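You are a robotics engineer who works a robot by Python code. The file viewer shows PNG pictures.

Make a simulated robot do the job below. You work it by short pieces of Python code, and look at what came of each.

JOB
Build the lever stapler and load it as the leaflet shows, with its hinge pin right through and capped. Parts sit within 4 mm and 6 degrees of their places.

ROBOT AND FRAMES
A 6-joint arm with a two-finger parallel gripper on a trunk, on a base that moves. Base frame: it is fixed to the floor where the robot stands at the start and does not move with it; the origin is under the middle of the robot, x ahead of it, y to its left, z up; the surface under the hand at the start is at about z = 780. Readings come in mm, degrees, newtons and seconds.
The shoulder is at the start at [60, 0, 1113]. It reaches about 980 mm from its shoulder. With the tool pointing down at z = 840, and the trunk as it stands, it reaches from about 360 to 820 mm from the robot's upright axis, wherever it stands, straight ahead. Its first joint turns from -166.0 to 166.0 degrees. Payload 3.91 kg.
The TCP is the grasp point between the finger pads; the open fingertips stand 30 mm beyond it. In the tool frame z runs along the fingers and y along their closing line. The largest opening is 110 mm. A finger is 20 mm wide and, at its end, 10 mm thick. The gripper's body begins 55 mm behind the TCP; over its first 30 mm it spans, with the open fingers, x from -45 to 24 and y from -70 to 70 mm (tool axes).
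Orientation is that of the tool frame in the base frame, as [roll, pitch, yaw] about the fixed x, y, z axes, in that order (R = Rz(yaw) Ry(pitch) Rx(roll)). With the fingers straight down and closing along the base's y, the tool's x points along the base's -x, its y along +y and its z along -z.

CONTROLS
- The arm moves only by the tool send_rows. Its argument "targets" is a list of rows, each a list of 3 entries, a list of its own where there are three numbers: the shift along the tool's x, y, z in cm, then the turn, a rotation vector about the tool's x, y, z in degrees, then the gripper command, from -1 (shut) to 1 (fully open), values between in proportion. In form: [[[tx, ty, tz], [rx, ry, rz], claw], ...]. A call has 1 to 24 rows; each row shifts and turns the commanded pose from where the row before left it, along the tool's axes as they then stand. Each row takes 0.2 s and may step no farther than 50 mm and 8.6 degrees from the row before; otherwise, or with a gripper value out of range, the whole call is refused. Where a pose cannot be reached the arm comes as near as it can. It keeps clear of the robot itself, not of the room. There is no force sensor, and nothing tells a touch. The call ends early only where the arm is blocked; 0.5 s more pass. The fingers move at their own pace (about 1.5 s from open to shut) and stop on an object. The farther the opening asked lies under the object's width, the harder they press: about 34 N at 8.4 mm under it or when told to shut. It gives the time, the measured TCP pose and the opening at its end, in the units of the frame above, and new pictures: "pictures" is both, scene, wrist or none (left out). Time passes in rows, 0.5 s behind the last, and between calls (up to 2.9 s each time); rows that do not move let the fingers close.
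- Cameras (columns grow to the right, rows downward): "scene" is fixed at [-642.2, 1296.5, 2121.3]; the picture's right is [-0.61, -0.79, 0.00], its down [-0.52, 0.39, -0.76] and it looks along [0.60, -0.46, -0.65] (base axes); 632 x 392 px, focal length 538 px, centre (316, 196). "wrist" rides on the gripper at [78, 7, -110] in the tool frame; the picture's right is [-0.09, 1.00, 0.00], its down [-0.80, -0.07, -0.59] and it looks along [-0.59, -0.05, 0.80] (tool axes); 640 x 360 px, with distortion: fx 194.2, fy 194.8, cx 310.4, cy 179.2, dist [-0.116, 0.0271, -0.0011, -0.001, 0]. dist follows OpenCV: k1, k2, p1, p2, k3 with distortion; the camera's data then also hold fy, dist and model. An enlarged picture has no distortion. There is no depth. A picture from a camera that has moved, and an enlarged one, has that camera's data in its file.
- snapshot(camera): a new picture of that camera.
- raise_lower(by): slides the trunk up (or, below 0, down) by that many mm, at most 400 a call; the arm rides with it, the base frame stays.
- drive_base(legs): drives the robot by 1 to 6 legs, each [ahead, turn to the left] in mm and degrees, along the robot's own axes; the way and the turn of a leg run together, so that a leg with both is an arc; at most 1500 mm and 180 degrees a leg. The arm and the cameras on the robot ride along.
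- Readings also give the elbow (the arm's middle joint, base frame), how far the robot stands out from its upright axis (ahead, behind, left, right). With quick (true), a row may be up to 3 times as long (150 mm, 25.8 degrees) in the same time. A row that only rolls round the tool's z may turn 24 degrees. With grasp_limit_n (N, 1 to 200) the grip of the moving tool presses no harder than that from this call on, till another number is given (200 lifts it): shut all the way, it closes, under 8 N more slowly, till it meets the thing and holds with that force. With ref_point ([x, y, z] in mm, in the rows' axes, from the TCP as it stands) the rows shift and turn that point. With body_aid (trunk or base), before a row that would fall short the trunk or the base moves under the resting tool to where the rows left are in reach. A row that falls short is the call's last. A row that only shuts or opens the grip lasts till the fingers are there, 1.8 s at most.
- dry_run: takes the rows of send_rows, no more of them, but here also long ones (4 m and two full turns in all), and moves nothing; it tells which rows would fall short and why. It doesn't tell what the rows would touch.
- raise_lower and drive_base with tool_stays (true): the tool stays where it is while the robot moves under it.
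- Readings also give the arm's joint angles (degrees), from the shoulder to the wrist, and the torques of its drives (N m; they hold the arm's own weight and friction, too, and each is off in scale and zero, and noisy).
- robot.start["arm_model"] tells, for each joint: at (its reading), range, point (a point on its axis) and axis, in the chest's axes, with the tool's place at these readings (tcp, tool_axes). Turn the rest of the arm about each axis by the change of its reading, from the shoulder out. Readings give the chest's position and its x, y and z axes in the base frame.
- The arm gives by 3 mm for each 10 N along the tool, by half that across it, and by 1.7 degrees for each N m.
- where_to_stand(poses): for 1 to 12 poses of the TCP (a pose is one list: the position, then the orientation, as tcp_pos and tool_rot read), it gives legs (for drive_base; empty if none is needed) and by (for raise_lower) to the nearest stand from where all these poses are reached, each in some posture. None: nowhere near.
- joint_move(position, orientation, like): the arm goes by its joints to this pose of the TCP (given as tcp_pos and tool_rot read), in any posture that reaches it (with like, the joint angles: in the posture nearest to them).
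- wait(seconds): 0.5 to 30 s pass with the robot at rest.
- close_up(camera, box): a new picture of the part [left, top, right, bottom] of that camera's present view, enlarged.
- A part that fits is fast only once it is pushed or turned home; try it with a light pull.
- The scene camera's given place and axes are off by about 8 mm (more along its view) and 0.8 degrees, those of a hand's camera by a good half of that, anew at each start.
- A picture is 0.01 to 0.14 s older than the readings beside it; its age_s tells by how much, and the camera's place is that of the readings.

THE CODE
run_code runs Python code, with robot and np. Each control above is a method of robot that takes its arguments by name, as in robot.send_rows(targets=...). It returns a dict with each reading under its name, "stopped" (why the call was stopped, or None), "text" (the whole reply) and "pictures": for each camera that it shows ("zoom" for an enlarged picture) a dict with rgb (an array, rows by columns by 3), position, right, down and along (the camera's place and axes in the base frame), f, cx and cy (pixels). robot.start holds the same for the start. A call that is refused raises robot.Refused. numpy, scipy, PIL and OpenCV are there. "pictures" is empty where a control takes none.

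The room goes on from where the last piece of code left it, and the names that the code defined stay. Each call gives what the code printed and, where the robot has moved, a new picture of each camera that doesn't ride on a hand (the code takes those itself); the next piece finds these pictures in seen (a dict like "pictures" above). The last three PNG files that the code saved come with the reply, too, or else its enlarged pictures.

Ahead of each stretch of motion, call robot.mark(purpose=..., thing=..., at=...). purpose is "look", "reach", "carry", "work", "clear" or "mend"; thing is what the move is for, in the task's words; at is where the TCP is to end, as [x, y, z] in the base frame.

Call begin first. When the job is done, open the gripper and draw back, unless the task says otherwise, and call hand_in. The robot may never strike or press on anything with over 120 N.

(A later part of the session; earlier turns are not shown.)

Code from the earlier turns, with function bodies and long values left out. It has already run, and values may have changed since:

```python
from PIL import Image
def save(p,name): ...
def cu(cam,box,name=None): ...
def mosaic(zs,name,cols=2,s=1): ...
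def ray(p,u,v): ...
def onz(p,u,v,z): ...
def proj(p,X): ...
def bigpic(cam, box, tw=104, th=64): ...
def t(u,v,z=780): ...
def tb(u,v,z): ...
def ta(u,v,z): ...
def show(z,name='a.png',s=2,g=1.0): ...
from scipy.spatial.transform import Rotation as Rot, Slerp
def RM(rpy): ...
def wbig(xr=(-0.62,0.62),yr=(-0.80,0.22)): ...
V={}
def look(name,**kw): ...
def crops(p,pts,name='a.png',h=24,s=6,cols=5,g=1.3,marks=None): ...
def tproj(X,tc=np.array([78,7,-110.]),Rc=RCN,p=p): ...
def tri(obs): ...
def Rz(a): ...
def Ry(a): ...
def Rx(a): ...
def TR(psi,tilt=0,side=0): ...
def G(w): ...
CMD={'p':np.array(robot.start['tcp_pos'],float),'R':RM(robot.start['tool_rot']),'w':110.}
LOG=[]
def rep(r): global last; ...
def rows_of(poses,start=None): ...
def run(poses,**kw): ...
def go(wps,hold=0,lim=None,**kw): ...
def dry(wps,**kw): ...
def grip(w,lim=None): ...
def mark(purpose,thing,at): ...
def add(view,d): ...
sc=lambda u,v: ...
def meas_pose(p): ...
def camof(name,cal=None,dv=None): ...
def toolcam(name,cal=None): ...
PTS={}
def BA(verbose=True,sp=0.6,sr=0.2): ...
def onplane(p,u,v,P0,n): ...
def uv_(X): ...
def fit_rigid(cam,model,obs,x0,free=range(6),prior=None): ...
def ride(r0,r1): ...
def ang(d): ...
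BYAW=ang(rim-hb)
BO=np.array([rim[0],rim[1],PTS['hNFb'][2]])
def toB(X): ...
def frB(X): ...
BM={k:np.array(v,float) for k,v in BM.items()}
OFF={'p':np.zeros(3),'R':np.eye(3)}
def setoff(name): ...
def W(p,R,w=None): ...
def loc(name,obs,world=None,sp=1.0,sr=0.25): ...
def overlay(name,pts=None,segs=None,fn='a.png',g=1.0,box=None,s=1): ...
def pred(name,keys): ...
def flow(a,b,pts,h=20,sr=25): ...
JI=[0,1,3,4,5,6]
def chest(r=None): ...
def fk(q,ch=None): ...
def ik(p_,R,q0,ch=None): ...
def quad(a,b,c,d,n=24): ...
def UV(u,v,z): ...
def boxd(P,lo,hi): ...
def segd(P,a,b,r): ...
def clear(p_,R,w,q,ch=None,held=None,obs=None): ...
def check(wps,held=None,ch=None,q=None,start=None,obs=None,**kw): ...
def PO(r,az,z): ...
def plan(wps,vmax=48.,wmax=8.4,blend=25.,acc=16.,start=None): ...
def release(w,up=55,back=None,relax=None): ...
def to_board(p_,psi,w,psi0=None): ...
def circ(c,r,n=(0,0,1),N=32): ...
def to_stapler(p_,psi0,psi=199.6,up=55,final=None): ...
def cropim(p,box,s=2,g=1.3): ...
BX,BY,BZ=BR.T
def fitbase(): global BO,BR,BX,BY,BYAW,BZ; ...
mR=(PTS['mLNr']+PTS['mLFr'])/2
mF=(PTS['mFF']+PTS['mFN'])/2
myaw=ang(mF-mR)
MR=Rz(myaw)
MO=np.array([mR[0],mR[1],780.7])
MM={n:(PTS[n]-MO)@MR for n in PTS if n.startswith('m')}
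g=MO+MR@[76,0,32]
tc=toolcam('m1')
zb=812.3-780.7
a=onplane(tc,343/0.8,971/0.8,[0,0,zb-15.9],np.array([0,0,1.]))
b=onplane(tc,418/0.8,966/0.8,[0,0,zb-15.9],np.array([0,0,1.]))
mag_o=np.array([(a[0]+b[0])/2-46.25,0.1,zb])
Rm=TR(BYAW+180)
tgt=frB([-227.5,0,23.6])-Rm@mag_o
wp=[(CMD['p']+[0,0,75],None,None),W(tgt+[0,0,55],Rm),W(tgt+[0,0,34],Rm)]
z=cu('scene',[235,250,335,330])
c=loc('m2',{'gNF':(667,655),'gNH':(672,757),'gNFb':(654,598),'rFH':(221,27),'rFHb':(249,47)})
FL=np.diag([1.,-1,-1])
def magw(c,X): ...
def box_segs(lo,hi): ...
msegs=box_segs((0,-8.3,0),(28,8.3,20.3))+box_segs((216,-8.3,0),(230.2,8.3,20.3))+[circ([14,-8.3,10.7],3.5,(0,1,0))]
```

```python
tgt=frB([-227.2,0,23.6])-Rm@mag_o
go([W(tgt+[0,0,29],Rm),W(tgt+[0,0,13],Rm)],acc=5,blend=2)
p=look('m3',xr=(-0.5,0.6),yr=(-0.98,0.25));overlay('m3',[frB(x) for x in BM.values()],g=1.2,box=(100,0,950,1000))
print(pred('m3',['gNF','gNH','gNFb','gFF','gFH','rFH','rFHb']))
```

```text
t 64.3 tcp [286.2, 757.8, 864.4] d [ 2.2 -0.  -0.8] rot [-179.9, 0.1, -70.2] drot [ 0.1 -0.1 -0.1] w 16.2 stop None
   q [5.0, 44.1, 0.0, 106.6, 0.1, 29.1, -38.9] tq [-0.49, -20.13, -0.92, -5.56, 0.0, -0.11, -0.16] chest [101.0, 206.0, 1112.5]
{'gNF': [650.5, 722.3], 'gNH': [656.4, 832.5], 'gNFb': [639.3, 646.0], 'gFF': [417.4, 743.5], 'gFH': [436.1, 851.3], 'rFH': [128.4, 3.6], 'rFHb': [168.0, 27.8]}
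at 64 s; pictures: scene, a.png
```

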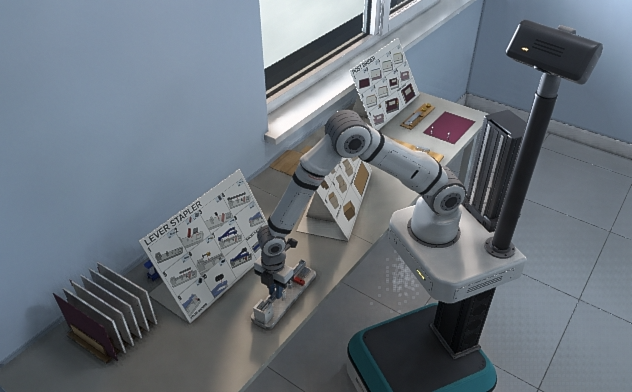

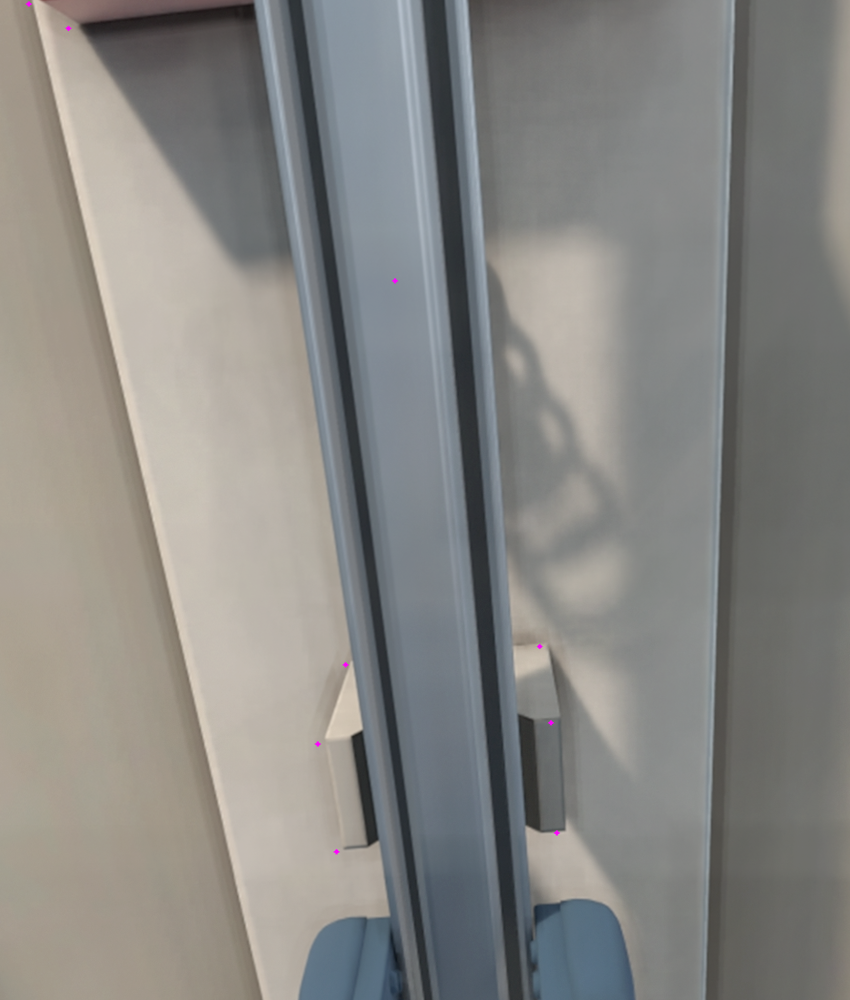

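```python
c=loc('m3',{'gNF':(659,717),'gNH':(665,830),'gNFb':(647,644),'gFF':(426,739),'gFH':(445,848),'rFHb':(178,22)})
print('rear',toB(magw(c,[0,0,0])),'front',toB(magw(c,[230,0,0])))
tgt=frB([-228.3,0,23.6])-Rm@mag_o
go([W(tgt+[0,0,3]+BX*0.8,Rm),W(tgt+[0,0,-0.3],Rm)],acc=3,blend=1,hold=1)
p=look('m4',xr=(-0.5,0.6),yr=(-0.98,0.25));overlay('m4',[frB(x) for x in BM.values()],g=1.2,box=(100,0,950,1400))
z=cu('scene',[245,290,295,330]);V['ZM4']=z;show(z,'b.png',1.5,1.3)
```

```text
dv [ 0.8  0.8 -0.1 -0.1 -0.1  0.1] res [ 0.7  1.5 -0.  -0.8  0.  -0.9 -0.1  0.4 -0.9 -0.2  0.   0.2]
off [ 2.5  0.6 -0.4] [ 0.2 -0.1 -0. ]
rear [-227.1   -0.6   34.9] front [ 2.9 -0.1 34.2]
t 65.1 tcp [285.7, 758.5, 855.2] d [ 1.6 -0.8  1.4] rot [179.8, -0.4, -70.2] drot [-0.2 -0.1  0. ] w 16.2 stop None
   q [4.9, 45.5, 0.0, 105.8, -0.3, 29.0, -38.5] tq [-0.46, -21.04, -0.68, -6.64, 0.23, -0.62, -0.1] chest [101.1, 205.7, 1112.6]
at 65 s; pictures: scene, a.png, b.png
```

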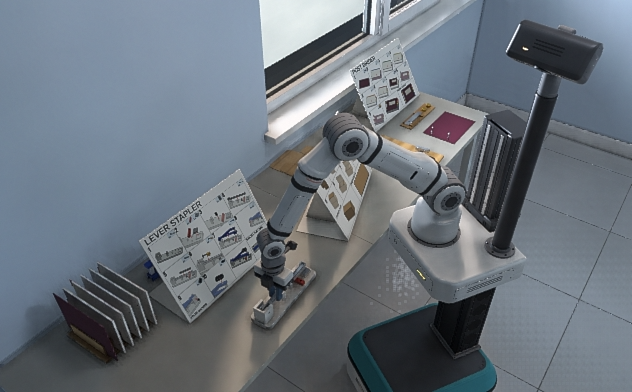

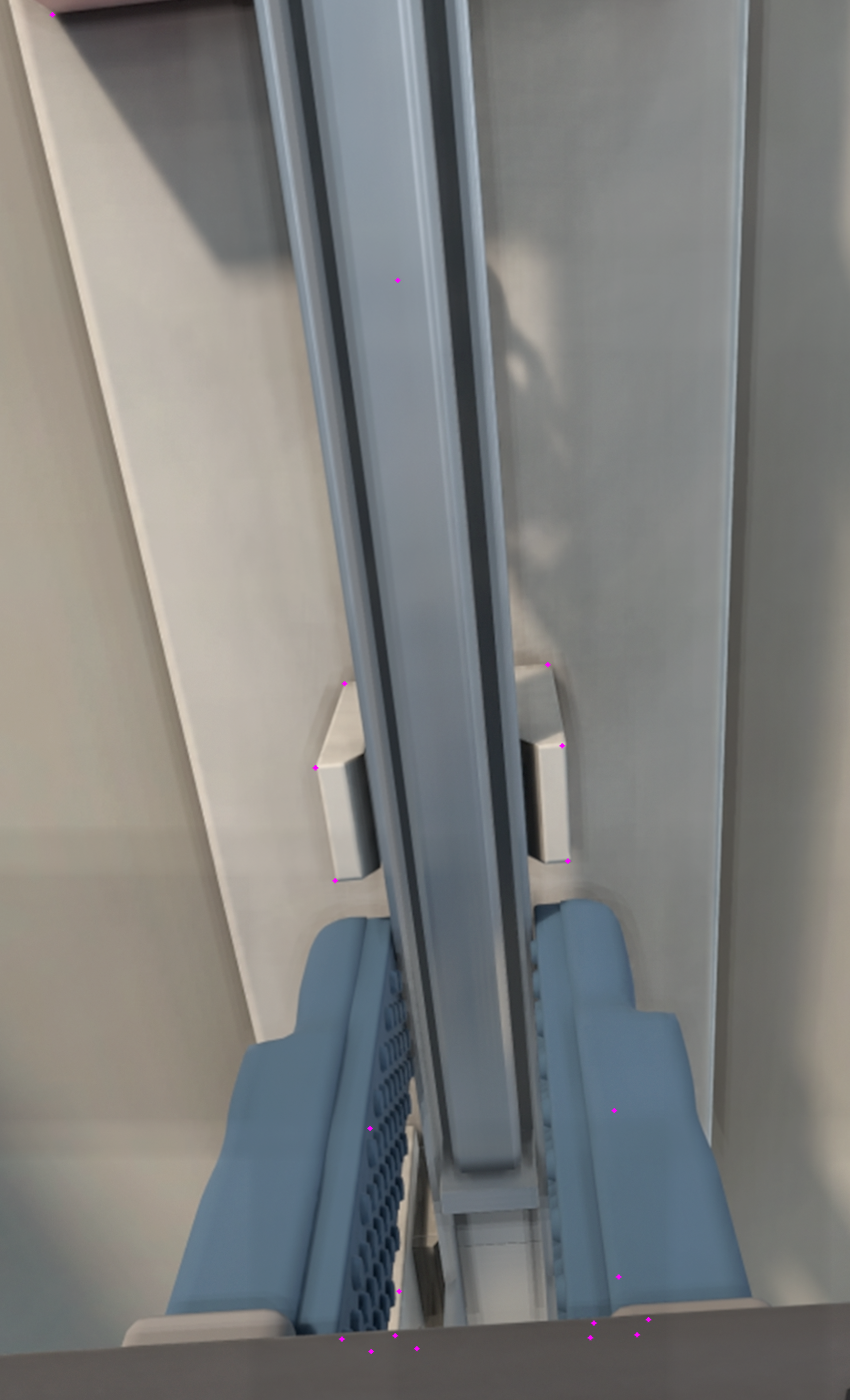

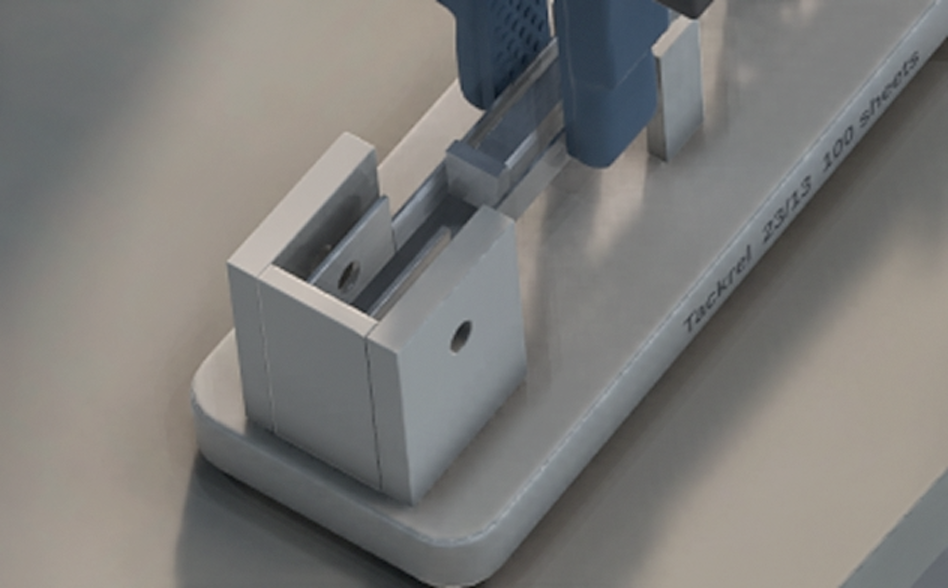

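```python
c=loc('m4',{'gNF':(664,744),'gNH':(670,860),'gNFb':(650,664),'gFF':(417,768),'gFH':(436,880),'rFHb':(156,12),'gFFb':(447,683)})
print('rear',toB(magw(c,[0,0,0])),'front',toB(magw(c,[230,0,0])))
s=camof('ZM4')
f=lambda u,v:((u+.5)/1.5-.5,(v+.5)/1.5-.5)
for n,(uv,y) in dict(holeBase=((462,336),-21.3),hNB=((396,355),-21.3),hNF=((513,220),-21.3),hFB=((228,262),21.3),holeMagF=((349,276),6.8),lugFtop=((386,195),8.2)).items(): print(n,toB(onplane(s,*f(*uv),frB([0,y,0]),BY)))
z=cu('scene',[280,250,325,285]);V['ZM5']=z
overlay('ZM5',[frB(x) for x in BM.values()],[frB(q+[-228,0,23.6]) for q in msegs],s=1.5,g=1.3)
overlay('ZM4',[frB(x) for x in BM.values()],[frB(q+[-228,0,23.6]) for q in msegs+[circ([14,6.8,10.7],3.5,(0,1,0))]],s=1.5,g=1.3,fn='b.png')
```

```text
dv [ 0.1  0.2 -0.3 -0.  -0.2  0.1] res [ 0.4  0.8 -0.3  0.5  0.1 -0.   0.1 -1.4  0.5 -0.3 -0.4  0.2 -0.4 -0.3]
off [ 2.5 -0.6  1.3] [-0.1 -0.3  0.1]
rear [-226.9   -0.7   24.5] front [ 3.1 -0.  26.1]
holeBase [-213.4  -21.3   34.5]
hNB [-233.8  -21.3   50.8]
hNF [-194.3  -21.3   51.1]
hFB [-233.1   21.3   50.4]
holeMagF [-213.8    6.8   35. ]
lugFtop [-198.4    8.2   43.7]
at 65 s; pictures: a.png, b.png
```

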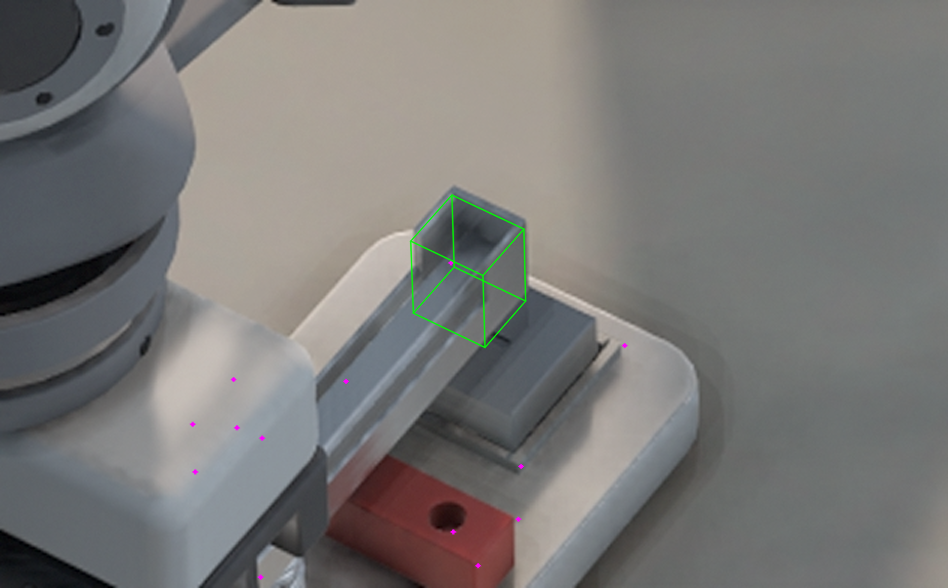

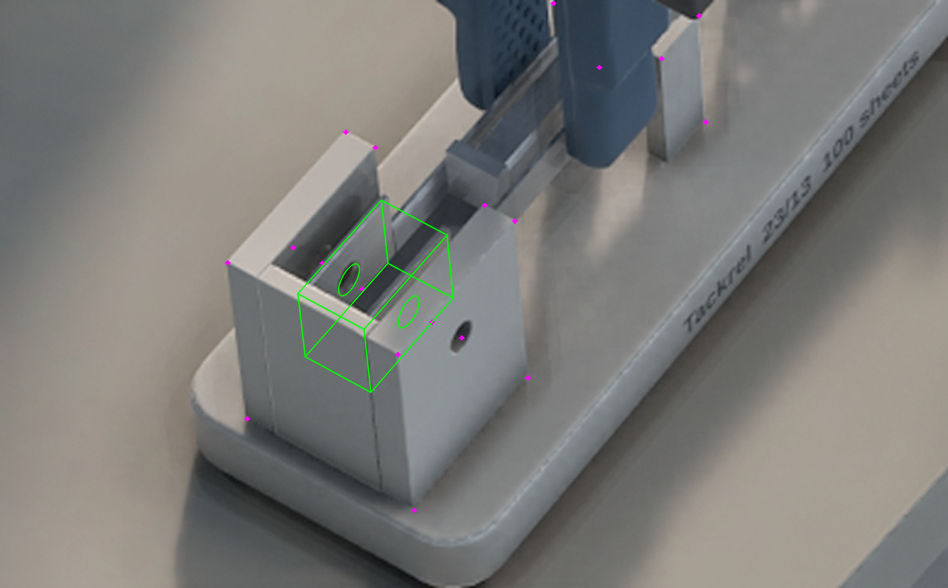

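```python
mark('clear','magazine',CMD['p']+[0,0,55])
release(28,up=55,relax=[0,0,0.8])
p=look('m5',xr=(-0.5,0.6),yr=(-1.0,0.25));overlay('m5',[frB(x) for x in BM.values()],[frB(q+[-227.3,0,23.6]) for q in box_segs((46.2,-6.7,15.9),(49.8,6.7,15.9))+box_segs((0,-8.3,20.3),(28,8.3,20.3))],g=1.2,box=(100,0,950,1400))
z=cu('scene',[245,250,325,330]);V['ZM6']=z
overlay('ZM6',[],[frB(q+[-227.3,0,23.6]) for q in msegs],s=3,g=1.3,fn='b.png',box=(120,0,520,392))
```

```text
t 66.9 tcp [285.9, 758.2, 910.6] d [ 1.8 -1.1  1. ] rot [179.8, -0.4, -70.2] drot [-0.2 -0.1  0. ] w 28.2 stop None
   q [4.8, 39.2, 0.0, 106.3, -0.2, 34.8, -38.4] tq [-0.03, -18.94, -1.02, -5.26, -0.06, 0.1, -0.09] chest [100.9, 206.1, 1112.5]
Traceback (most recent call last):
  File "code52", line 5, in <module>
    overlay('ZM6',[],[frB(q+[-227.3,0,23.6]) for q in msegs],s=3,g=1.3,fn='b.png',box=(120,0,520,392))
    ~~~~~~~^^^^^^^^^^^^^^^^^^^^^^^^^^^^^^^^^^^^^^^^^^^^^^^^^^^^^^^^^^^^^^^^^^^^^^^^^^^^^^^^^^^^^^^^^^^
  File "code22", line 24, in overlay
    for uv in f(np.array(pts)):
              ~^^^^^^^^^^^^^^^
  File "code22", line 22, in <lambda>
    f=lambda X:((proj(c,X)-o+0.5)*s-0.5)
                 ~~~~^^^^^
  File "code3", line 7, in proj
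    X=np.atleast_2d(X)-p['position']
      ~~~~~~~~~~~~~~~~^~~~~~~~~~~~~~
ValueError: operands could not be broadcast together with shapes (1,0) (3,)
at 67 s; pictures: scene, a.png
```

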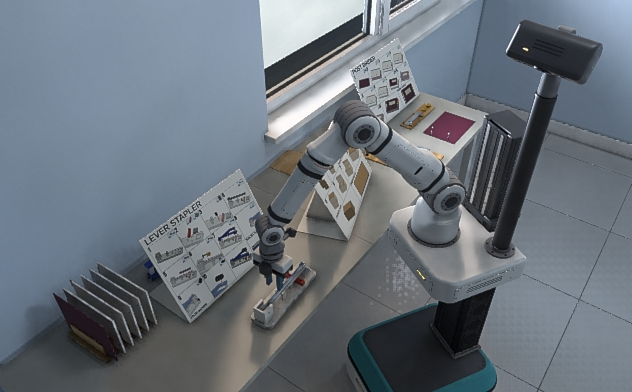

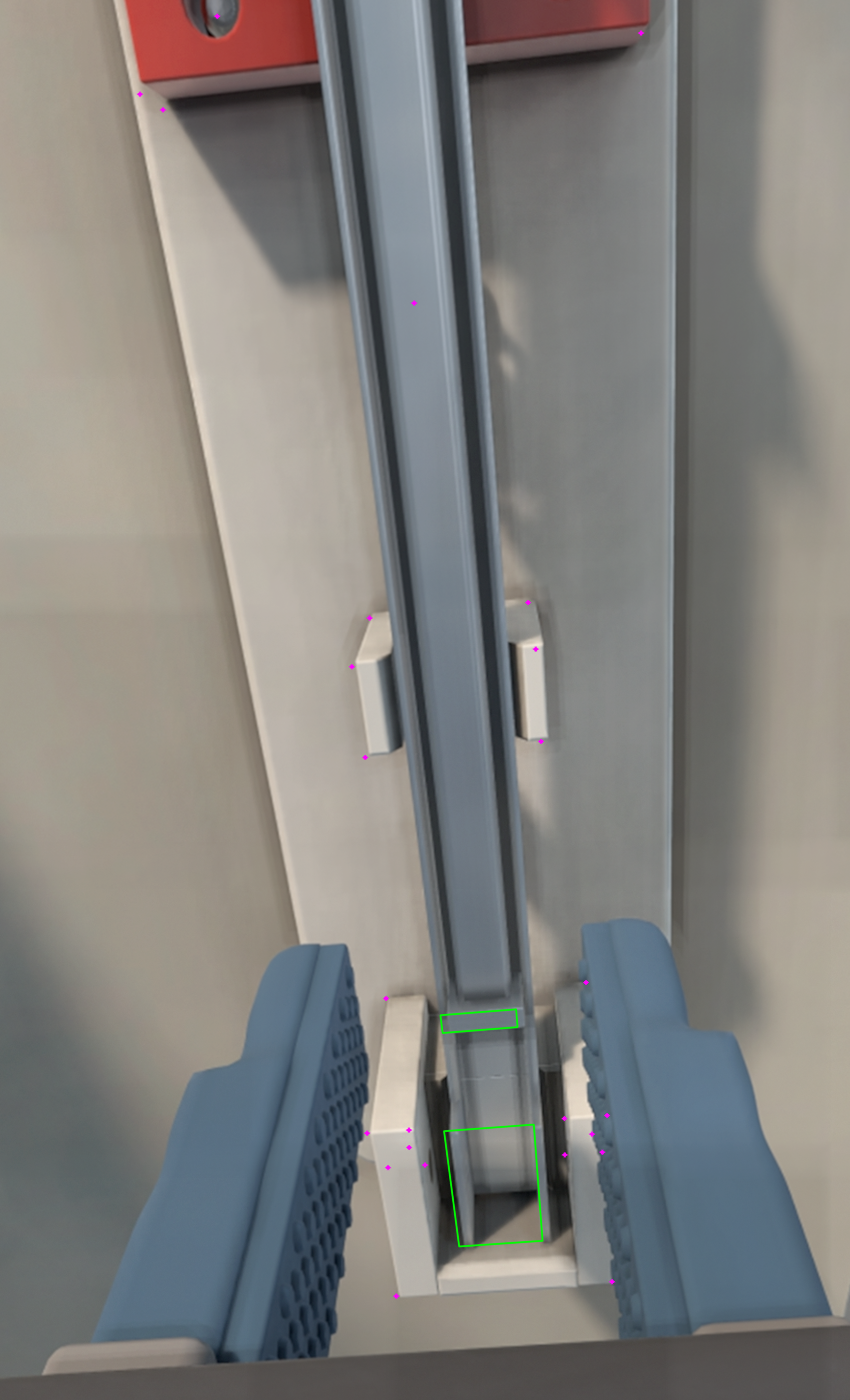

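```python
d={'gNF':(642,645),'gNH':(647,738),'gNFb':(634,599),'gFF':(457,662),'gFH':(470,754),'rFHb':(269,100),'rFH':(243,82),'hFF':(472,1132),'hFFi':(515,1130),'hFB':(500,1297),'hFFb':(490,997),'hNFi':(670,1118)}
c=loc('m5',d);add('m5',d)
for uv,z in (((549,1125),44),((641,1123),44),((566,1245),44),((650,1241),44),((547,1033),39.8),((624,1028),39.8)): print(toB(onz(c,*uv,BO[2]+z)))
overlay('m5',None,[frB(q+[-227.3,0,23.9]) for q in box_segs((46.2,-6.7,15.9),(49.8,6.7,15.9))+box_segs((0,-8.3,20.3),(28,8.3,20.3))],g=1.2,box=(450,960,760,1320),s=2.5,fn='b.png')
st1=np.mean([PTS[k] for k in ['s1a','s1b','s1c','s1d']],0);y1=ang(PTS['s1b']+PTS['s1c']-PTS['s1a']-PTS['s1d']);print(st1,y1,np.linalg.norm(PTS['s1b']-PTS['s1a']),np.linalg.norm(PTS['s1b']-PTS['s1c']))
OFF['p']=np.array([1.0,0,1.]);OFF['R']=np.eye(3)
wp=to_board(st1-OFF['p']+[0,0,62],y1,28,psi0=109.7);check(wp,acc=20)
mark('reach','staple strip',st1+[0,0,25])
go(wp,acc=20)
p=look('s8',xr=(-0.6,0.8),yr=(-0.7,0.25));overlay('s8',[PTS[k] for k in ['b0','y1','y2','s1a','s1b','s1c','s1d','s2a','s2b','s2c','s2d']])
```

```text
dv [ 0.7  1.  -1.3  0.1 -0.1  0. ] res [ 0.5 -0.4  0.5 -0.1  0.  -0.8  0.   0.3  0.2 -0.  -1.9 -0.3  1.   1.3 -0.7  0.7 -1.5 -0.4  0.2 -0.4 -0.1  0.   0.1  0.2]
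off [ 2.1  0.3 -0.1] [-0.1 -0.2  0.1]
[-198.     8.1   44. ]
[-199.    -8.7   44. ]
[-226.8    7.7   44. ]
[-227.2   -8.8   44. ]
[-181.2    6.8   39.8]
[-181.3   -6.9   39.8]
[ 587.8 -207.4  801.9] 26.393028716284274 60.02901628475234 12.082508522280289
24 rows; min clear [('cart-fing', 49, 8), ('cart-body', 53, 8), ('cart-cam', 120, 4), ('cart-wrist', 123, 7)] 
  qend [120.9  59.4  71.8   0.   48.7 -71.4] maxdq [8.3 6.  8.3 0.  2.6 3.6] q5min 33.0
t 72.3 tcp [586.9, -205.0, 864.1] d [0.1 2.4 1.2] rot [-179.9, -0.1, -153.4] drot [-0.1  0.   0.2] w 28.2 stop None
   q [120.9, 59.2, 0.0, 72.2, -0.1, 48.7, -71.6] tq [-0.03, -24.67, -0.79, -6.22, -0.17, 0.05, -0.15] chest [100.7, 205.8, 1112.5]
at 72 s; pictures: scene, b.png, a.png
```

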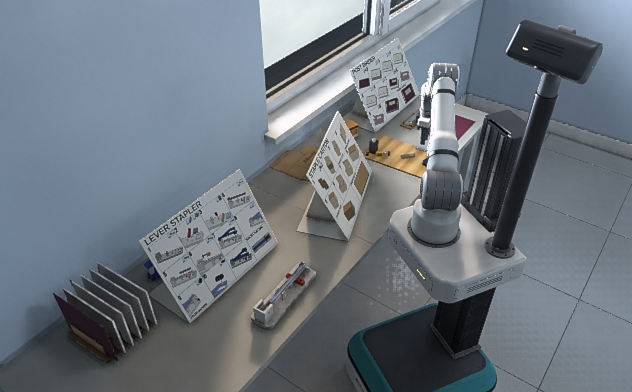

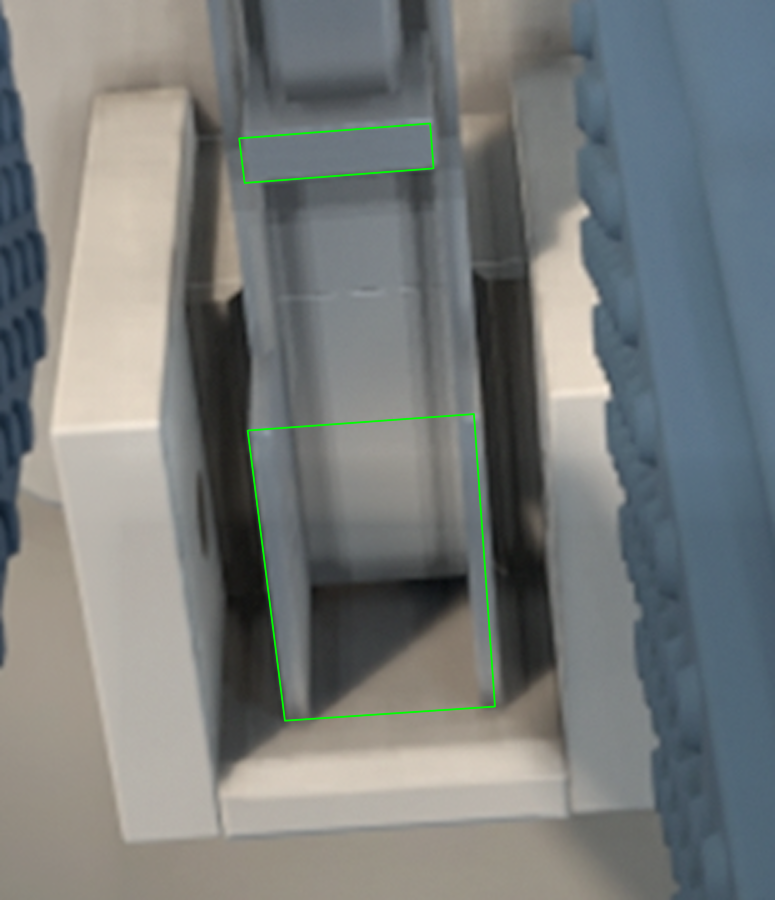

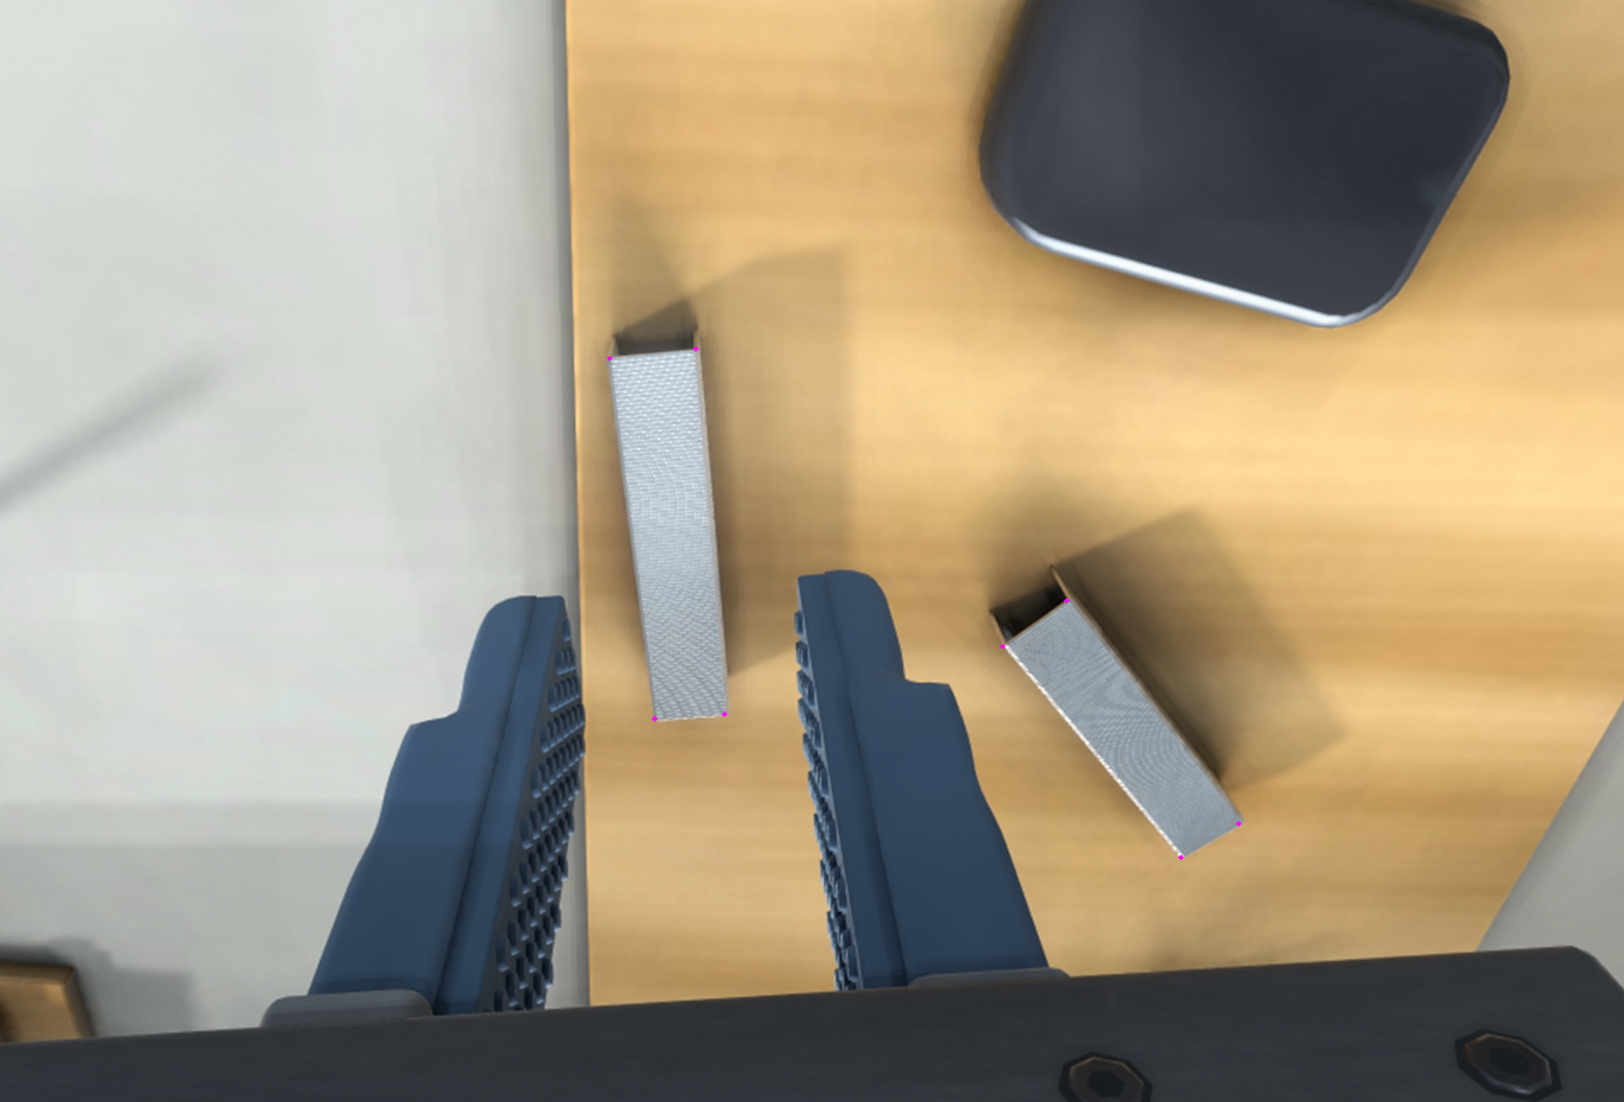

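```python
OFF['p']=np.array([0.6,0.6,1.3])
go([W(st1+[0,0,24.5],TR(y1))],acc=8)
grip(0,lim=12)
p=look('s9',xr=(-0.45,0.8),yr=(-0.7,0.2));overlay('s9',[PTS[k] for k in ['s1a','s1b','s1c','s1d','s2a','s2b','s2c','s2d']])
```

```text
t 73.7 tcp [588.4, -207.8, 827.9] d [1.2 0.2 2.8] rot [-180.0, -0.1, -153.7] drot [-0.   0.1 -0.1] w 28.2 stop None
   q [120.9, 63.3, 0.0, 70.1, -0.1, 46.6, -71.2] tq [-0.04, -24.93, -0.97, -7.05, -0.11, -0.03, -0.12] chest [101.0, 205.7, 1112.5]
t 75.3 tcp [588.5, -210.1, 827.9] d [ 1.3 -2.1  2.8] rot [179.9, -0.1, -153.7] drot [ 0.   0.1 -0.1] w 12.3 stop None
   q [121.0, 63.4, 0.0, 69.9, -0.1, 46.8, -71.2] tq [0.38, -24.35, -0.5, -6.85, -0.13, 0.13, -0.17] chest [100.9, 205.7, 1112.5]
at 75 s; pictures: scene, a.png
```

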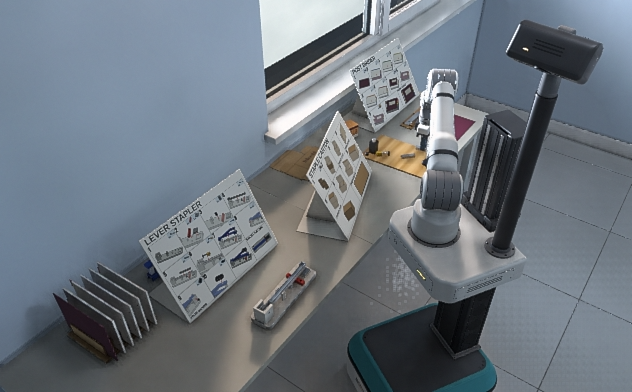

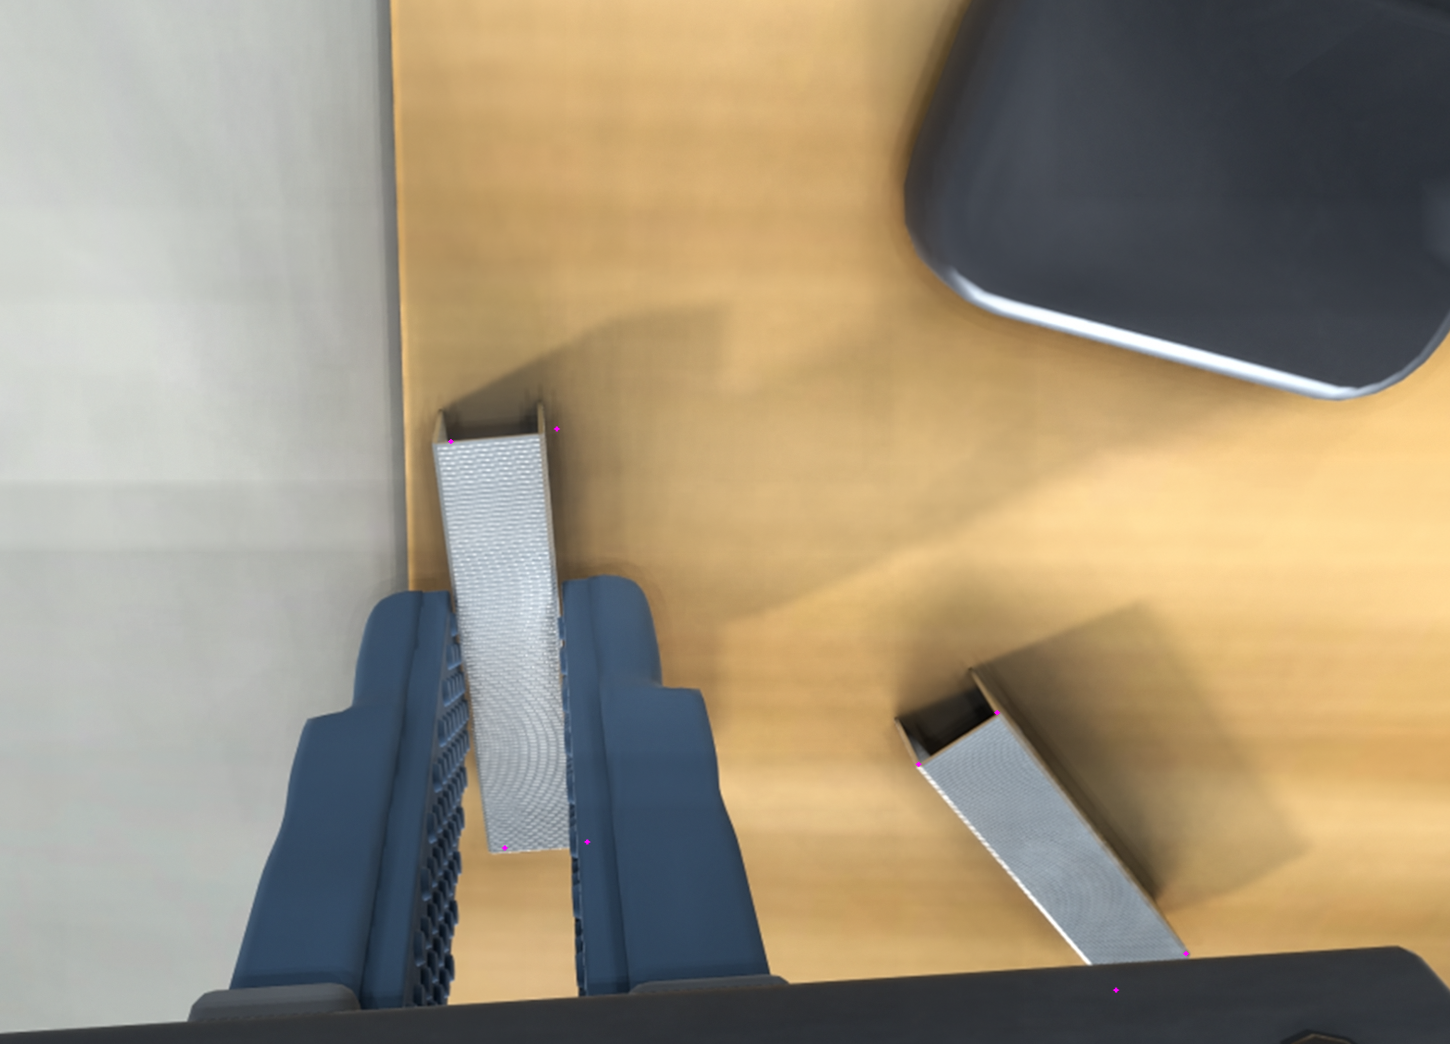

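```python
tc=toolcam('s9');c=camof('s9');zt=c['T'][2]-802
st_t=fit_rigid(tc,[[30,-6.2,0],[30,6.2,0],[-30,-6.2,0],[30,-6.2,12.3],[30,6.2,12.3]],[(434,444),(543,433),(490,853),(439,410),(542,403)],(np.array([0,0,zt]),np.eye(3)),prior=[5,5,1,1,1,1])
st_b=st_t[0]+[0,0,12.3]
OFF['p']=np.array([1.8,0.5,1.]);OFF['R']=Rot.from_rotvec([-0.1,-0.1,0],degrees=True).as_matrix()
tgt=frB([-31,0,26])-Rm@st_b;print(tgt)
wp=to_stapler(None,y1,109.75)+[W(tgt+[0,0,70],Rm),W(tgt+[0,0,25],Rm)]
check(wp,held=([-30,-7,25],[30,7,39]),acc=20)
mark('carry','staple strip',tgt)
go(wp,acc=20)
p=look('u0',xr=(-0.5,0.5),yr=(-0.8,0.25));overlay('u0',[frB(x) for x in BM.values()],[frB(q+[-227.3,0,24.3]) for q in box_segs((216,-8.3,20.3),(230.2,8.3,20.3))],g=1.2)
```

```text
t [ 0.5  0.1 24.8] rot [ 0.2 -0.4  0.1] res [ 0.7 -0.3 -0.7  1.  -0.1  0.1  1.5  0.6 -1.4 -1.6]
[327.8 645.3 861.6]
24 rows; min clear [('cart-held', 51, 15), ('cart-body', 53, 16), ('cart-fing', 57, 16), ('cart-cam', 99, 20)] 
  qend [ 14.9  35.  122.8   0.3  22.2 -49.1] maxdq [8.1 6.1 8.6 0.1 3.5 3.2] q5min 22.0
t 80.6 tcp [327.5, 642.0, 888.3] d [ 1.5 -2.8  2.7] rot [-180.0, -0.3, -70.5] drot [-0.4 -0.2 -0.3] w 12.2 stop None
   q [15.2, 34.6, 0.0, 123.3, -0.5, 22.3, -48.3] tq [0.5, -16.42, -0.71, -3.67, 0.02, -0.03, -0.21] chest [100.8, 206.0, 1112.5]
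at 81 s; pictures: scene, a.png
```

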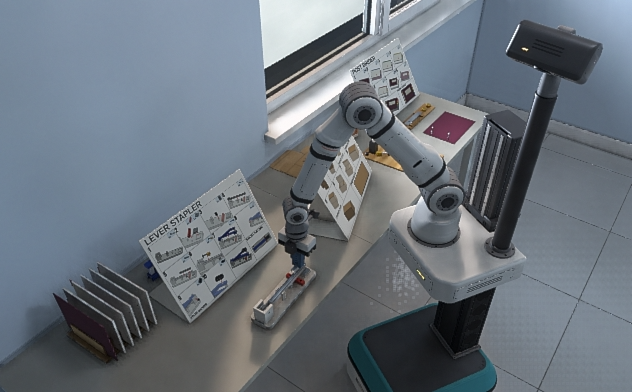

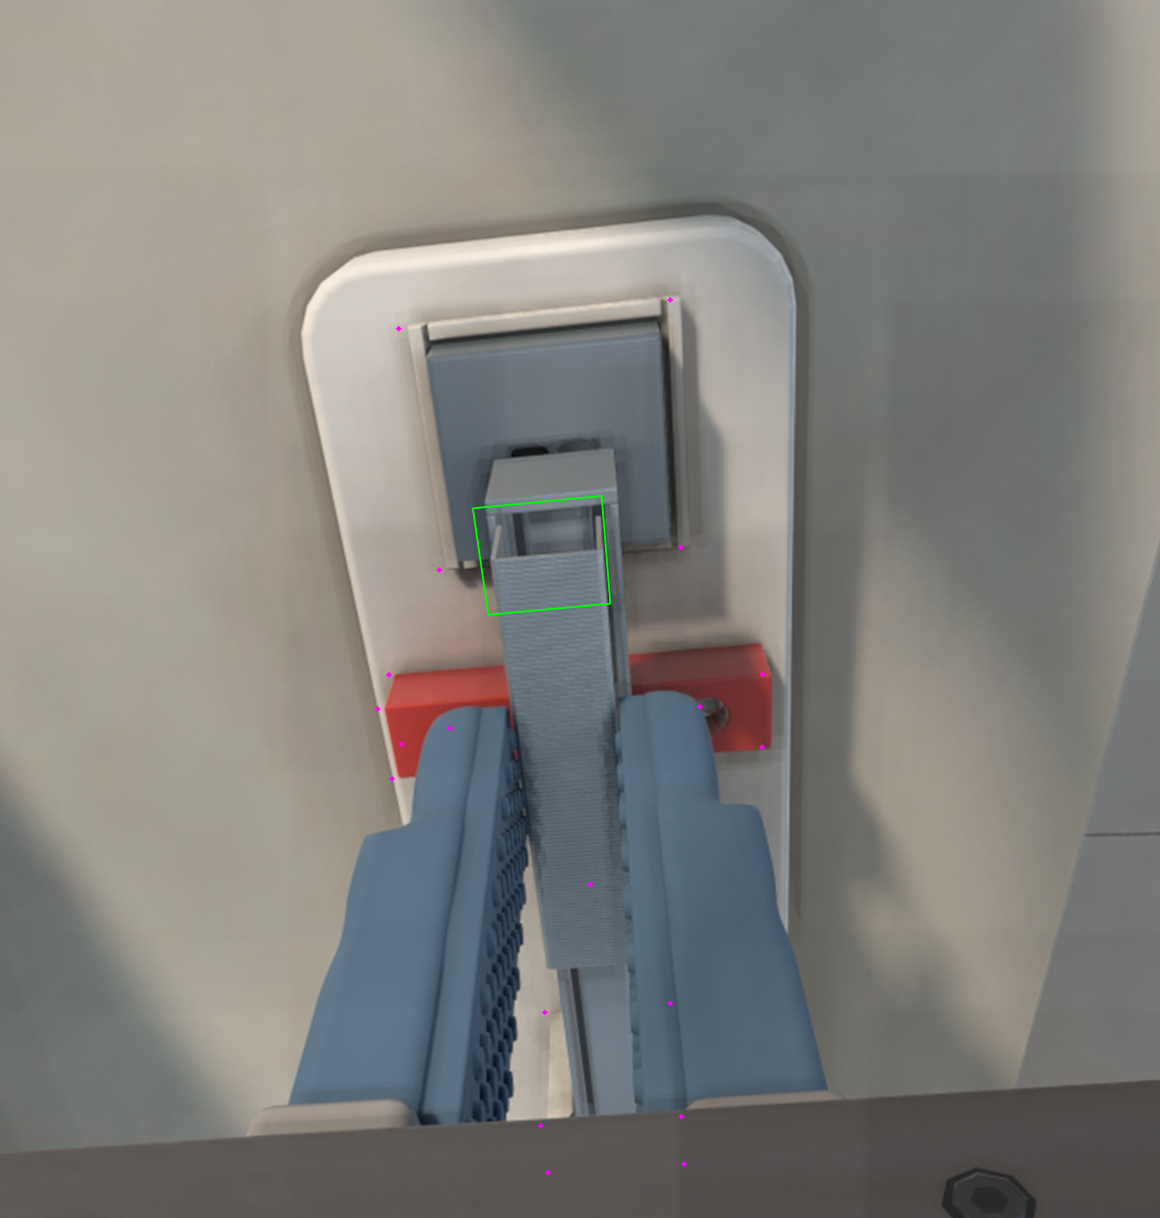

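```python
d={'rimFF':(408,326),'rimNF':(679,296),'rimFH':(446,568),'rimNH':(689,546),'rFF':(386,708),'rFH':(399,777),'rNF':(771,674),'rNH':(770,747),'rFFb':(396,674)}
BM['rNH']=np.array([-51.2,-32.6,13.9]);BM['rNF']=np.array([-37.5,-32.7,13.9]);BM['rFFb']=np.array([-37.5,33.2,0.3])
c=loc('u0',d);add('u0',d)
for uv,z in (((486,504),44.6),((617,492),44.6),((494,460),24.3),((612,448),24.3)): print(toB(onz(c,*uv,BO[2]+z)))
def stw(c,X): return c['T']+(st_b+np.array(X)@FL)@c['R'].T
print('strip',toB(stw(c,[30,0,0])),toB(stw(c,[-30,0,0])))
overlay('u0',None,[frB(q+[-227.3,0,24.3]) for q in box_segs((216,-8.3,20.3),(230.2,8.3,20.3))+box_segs((50,-8.3,8),(216,8.3,8))]+[stw(c,q) for q in box_segs((-30,-6.2,12.3),(30,6.2,12.3))],g=1.2,box=(440,420,700,1140),s=1.5)
Image.fromarray(cropim(V['u0'],(450,430,660,600),4,1.0)).save('b.png')
```

```text
dv [ 1.   0.5 -0.1  0.1 -0.2  0. ] res [-0.6  0.3  0.4  1.7  0.8  0.2 -0.  -0.3 -1.1 -0.7 -0.   0.2  0.3 -0.4  0.5 -0.4 -0.8 -0.1]
off [ 2.5 -2.6  1.8] [-0.4 -0.3 -0.1]
[ 3.1  7.8 44.6]
[ 3.  -9.1 44.6]
[ 3.4  8.  24.3]
[ 3.5 -8.8 24.3]
strip [ 2.3 -0.4 52. ] [-57.7  -0.2  51.6]
at 81 s; pictures: a.png, b.png
```

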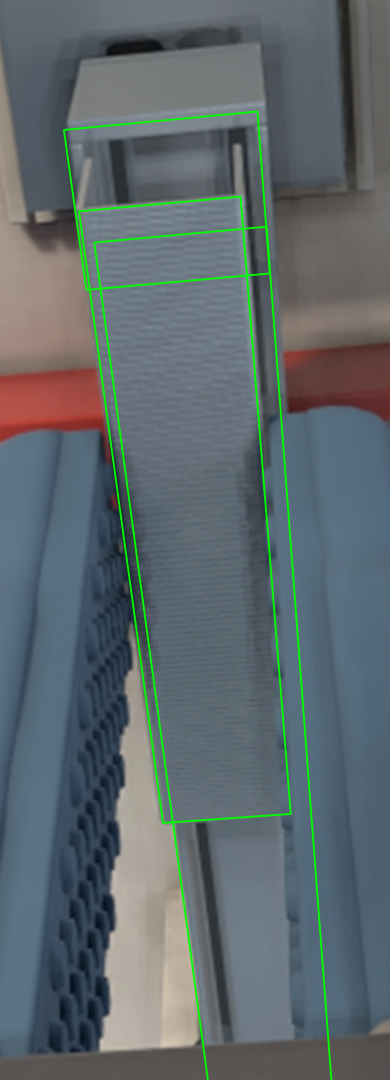

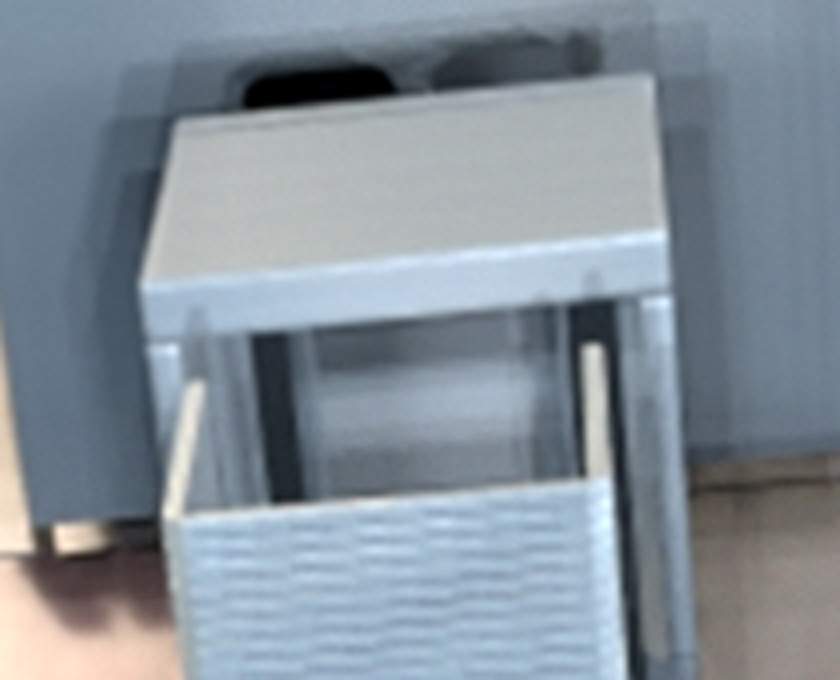

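```python
prev=None
for cm,r in LOG:
    q=np.array(r['joint angles'])[JI];ch=chest(r)
    qc,_=ik(cm['p'],cm['R'],q,ch);qm,_=ik(np.array(r['tcp_pos']),RM(r['tool_rot']),q,ch)
    with np.printoptions(precision=2,linewidth=200):
        print(r['t'],'err',qm-qc,'dq',(qc-prev).round(0) if prev is not None else '', 'd',(np.array(r['tcp_pos'])-cm['p']).round(1))
    prev=qc
show(np.zeros((8,8,3),np.uint8),'a.png',1)
```

```text
2.5 err [-0.32  0.    0.02 -0.54 -0.05  0.62] dq  d [ 0.5  1.6 -0.1]
5.1 err [-0.02  0.3  -0.32 -0.4  -0.07  0.2 ] dq [ -3.  21. -25.  -0.   4. -47.] d [ 1.2 -1.1 -1.7]
6.4 err [-0.12  0.11 -0.41 -0.43  0.2   0.64] dq [ 0.  3.  1.  0. -4. -1.] d [ 2.  -0.2  0.7]
7.8 err [-0.11  0.08 -0.39 -0.48  0.31  0.67] dq [-0.  0. -0. -0.  0.  0.] d [ 1.6 -0.3  1. ]
10.2 err [ 0.22  0.06 -0.15  0.22 -0.03 -0.37] dq [  3. -42.  37.   0.   5. -32.] d [ 0.8 -1.5  0.3]
16.1 err [ 0.02  0.01 -0.19 -0.1   0.23  0.07] dq [-0.  0.  0. -0. -0.  0.] d [0.6 0.3 0.9]
17.8 err [ 0.1   0.06  0.06 -0.2  -0.05 -0.01] dq [ -4.  18.   6.   0. -25.   4.] d [ 0.6 -1.  -0.6]
19.0 err [ 0.16  0.06  0.06 -0.36  0.1  -0.07] dq [ 1.  5. -2.  0. -3. -1.] d [ 0.9 -1.8 -0.6]
20.2 err [-0.05 -0.03 -0.08 -0.92  0.24  0.62] dq [ 0.  2. -0.  1. -1. -1.] d [ 0.6 -0.3  0.4]
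20.7 err [-0.16 -0.49  0.19 -1.62  0.22  1.4 ] dq [-0.  1. -0.  0. -0.  0.] d [ 0.4 -0.4  3.3]
22.5 err [ 0.14 -0.15 -0.02  0.24 -0.04 -0.17] dq [ 0. -8.  1. -0.  7.  0.] d [1.1 0.4 1.2]
25.7 err [ 0.06 -0.1  -0.15 -0.43  0.25  0.19] dq [ 58. -22. -11.  -0.  32.  14.] d [ 0.2 -1.7  1.7]
28.7 err [ 0.1  -0.35  0.37  0.29 -0.28 -0.16] dq [ 35.  50. -49.  -0.  -1.  26.] d [-0.2 -0.3  2.2]
29.9 err [ 0.   -0.19  0.17  0.19 -0.01 -0.27] dq [-0.  5. -2. -0. -3.  0.] d [0.1 0.5 1.4]
30.8 err [ 0.02 -0.11  0.04  0.19  0.03 -0.29] dq [ 0.  0. -0.  0.  0. -0.] d [0.3 0.2 1.1]
35.9 err [-0.03 -0.29 -0.13 -0.87  0.61  1.1 ] dq [-89. -29.  66.   0. -37. -44.] d [0.7 0.1 2.4]
36.9 err [-0.09 -0.45 -0.18 -1.51  0.71  1.77] dq [ 0.  2. -0.  2. -2. -3.] d [1.1 0.8 3.6]
39.1 err [ 0.34  0.18 -0.17  0.3   0.01 -0.42] dq [-0. -8.  1. -1.  7.  1.] d [ 2.2 -0.4 -0.8]
43.8 err [-0.12 -0.12  0.15  0.11 -0.23  0.06] dq [ 96.  24. -55.  -1.  30.   5.] d [1.3 1.2 0.6]
45.1 err [ 0.1  -0.04 -0.29  0.02  0.12 -0.11] dq [ 0.  5. -1.  0. -4. -0.] d [ 0.8 -2.1  2. ]
47.0 err [ 0.05  0.1  -0.68  0.02  0.37 -0.06] dq [ 0.  0. -0.  0.  0. -0.] d [ 2.2 -2.5  2.4]
52.3 err [ 0.19 -0.16 -0.23 -0.35  0.54  0.06] dq [-103.  -22.   45.   -0.  -23.    4.] d [ 2.3 -0.   2.1]
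53.6 err [ 0.04 -0.38 -0.21 -0.64  0.77  0.49] dq [-0.  3. -0.  0. -3.  0.] d [1.5 0.4 3.7]
55.5 err [ 0.2  -0.03 -0.06 -0.53  0.27  0.21] dq [-0. -6.  1. -0.  5.  0.] d [ 2.1 -1.3  0.4]
58.8 err [ 0.15  0.23 -0.57  0.15  0.68 -0.21] dq [  2.  15. -30.  -0.  15.  94.] d [1.6 0.5 0.2]
60.1 err [ 0.03  0.14 -0.28 -0.25  0.4   0.44] dq [-0.  5. -1.  0. -5. -0.] d [ 0.8 -0.2 -0.3]
60.8 err [-0.    0.23 -0.39 -0.36  0.49  0.56] dq [-0.  0. -0. -0.  0.  0.] d [ 0.8 -0.1 -0.8]
63.1 err [ 0.19  0.02 -0.19 -0.15  0.23  0.09] dq [ -8. -16.  20.   0.  -4.   2.] d [2.2 0.1 0.6]
64.3 err [ 0.21  0.09 -0.03 -0.1  -0.24 -0.04] dq [-0.  3. -0. -0. -2.  0.] d [ 2.2 -0.  -0.8]
65.1 err [ 0.14 -0.13 -0.06 -0.26  0.38  0.05] dq [-0.  2. -1. -0. -1.  0.] d [ 1.6 -0.8  1.4]
66.9 err [ 0.18 -0.09 -0.05 -0.22  0.32 -0.03] dq [ 0. -6.  1.  0.  6. -0.] d [ 1.8 -1.1  1. ]
72.3 err [-0.19 -0.36  0.56 -0.17 -0.26  0.1 ] dq [116.  20. -34.  -0.  14. -33.] d [0.1 2.4 1.2]
73.7 err [-0.12 -0.18 -0.15 -0.13  0.36  0.3 ] dq [ 0.  4. -1.  0. -3. -0.] d [1.2 0.2 2.8]
75.3 err [ 0.03  0.09 -0.76 -0.09  0.79  0.12] dq [-0.  0. -0. -0.  0.  0.] d [ 1.3 -2.1  2.8]
80.6 err [ 0.18 -0.43  0.17 -0.95  0.49  0.95] dq [-106.  -28.   52.    0.  -24.   22.] d [ 1.5 -2.8  2.7]
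at 81 s; pictures: a.png
```

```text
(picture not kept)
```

```python
def steps(ps,**kw):
    return run([(W(p_,R)[0],W(p_,R)[1],CMD['w']) for p_,R in ps],**kw)
tgt=frB([-32,-0.5,26])-Rm@st_b
steps([(tgt+[0,0,23],Rm),(tgt+[0,0,17],Rm),(tgt+[0,0,13],Rm)])
p=look('u1',xr=(-0.5,0.5),yr=(-0.8,0.25));overlay('u1',[frB(x) for x in BM.values()],None,g=1.2,box=(300,250,850,1130),s=1.3)
print(pred('u1',['rimFF','rimNF','rimFH','rimNH','rFF','rNF','rFFb']))
```

```text
t 81.4 tcp [325.6, 648.3, 874.4] d [ 1.1 -0.3  1.6] rot [179.7, 0.1, -70.0] drot [-0.4 -0.   0.1] w 12.2 stop None
   q [14.9, 36.6, 0.0, 122.5, 0.8, 21.0, -49.8] tq [0.37, -16.44, -1.26, -3.86, -0.15, -0.03, -0.19] chest [100.9, 206.2, 1112.5]
{'rimFF': [375.3, 290.4], 'rimNF': [672.2, 260.8], 'rimFH': [420.3, 555.7], 'rimNH': [681.5, 532.5], 'rFF': [353.7, 705.7], 'rNF': [769.8, 670.7], 'rFFb': [365.8, 669.4]}
at 81 s; pictures: scene, a.png
```

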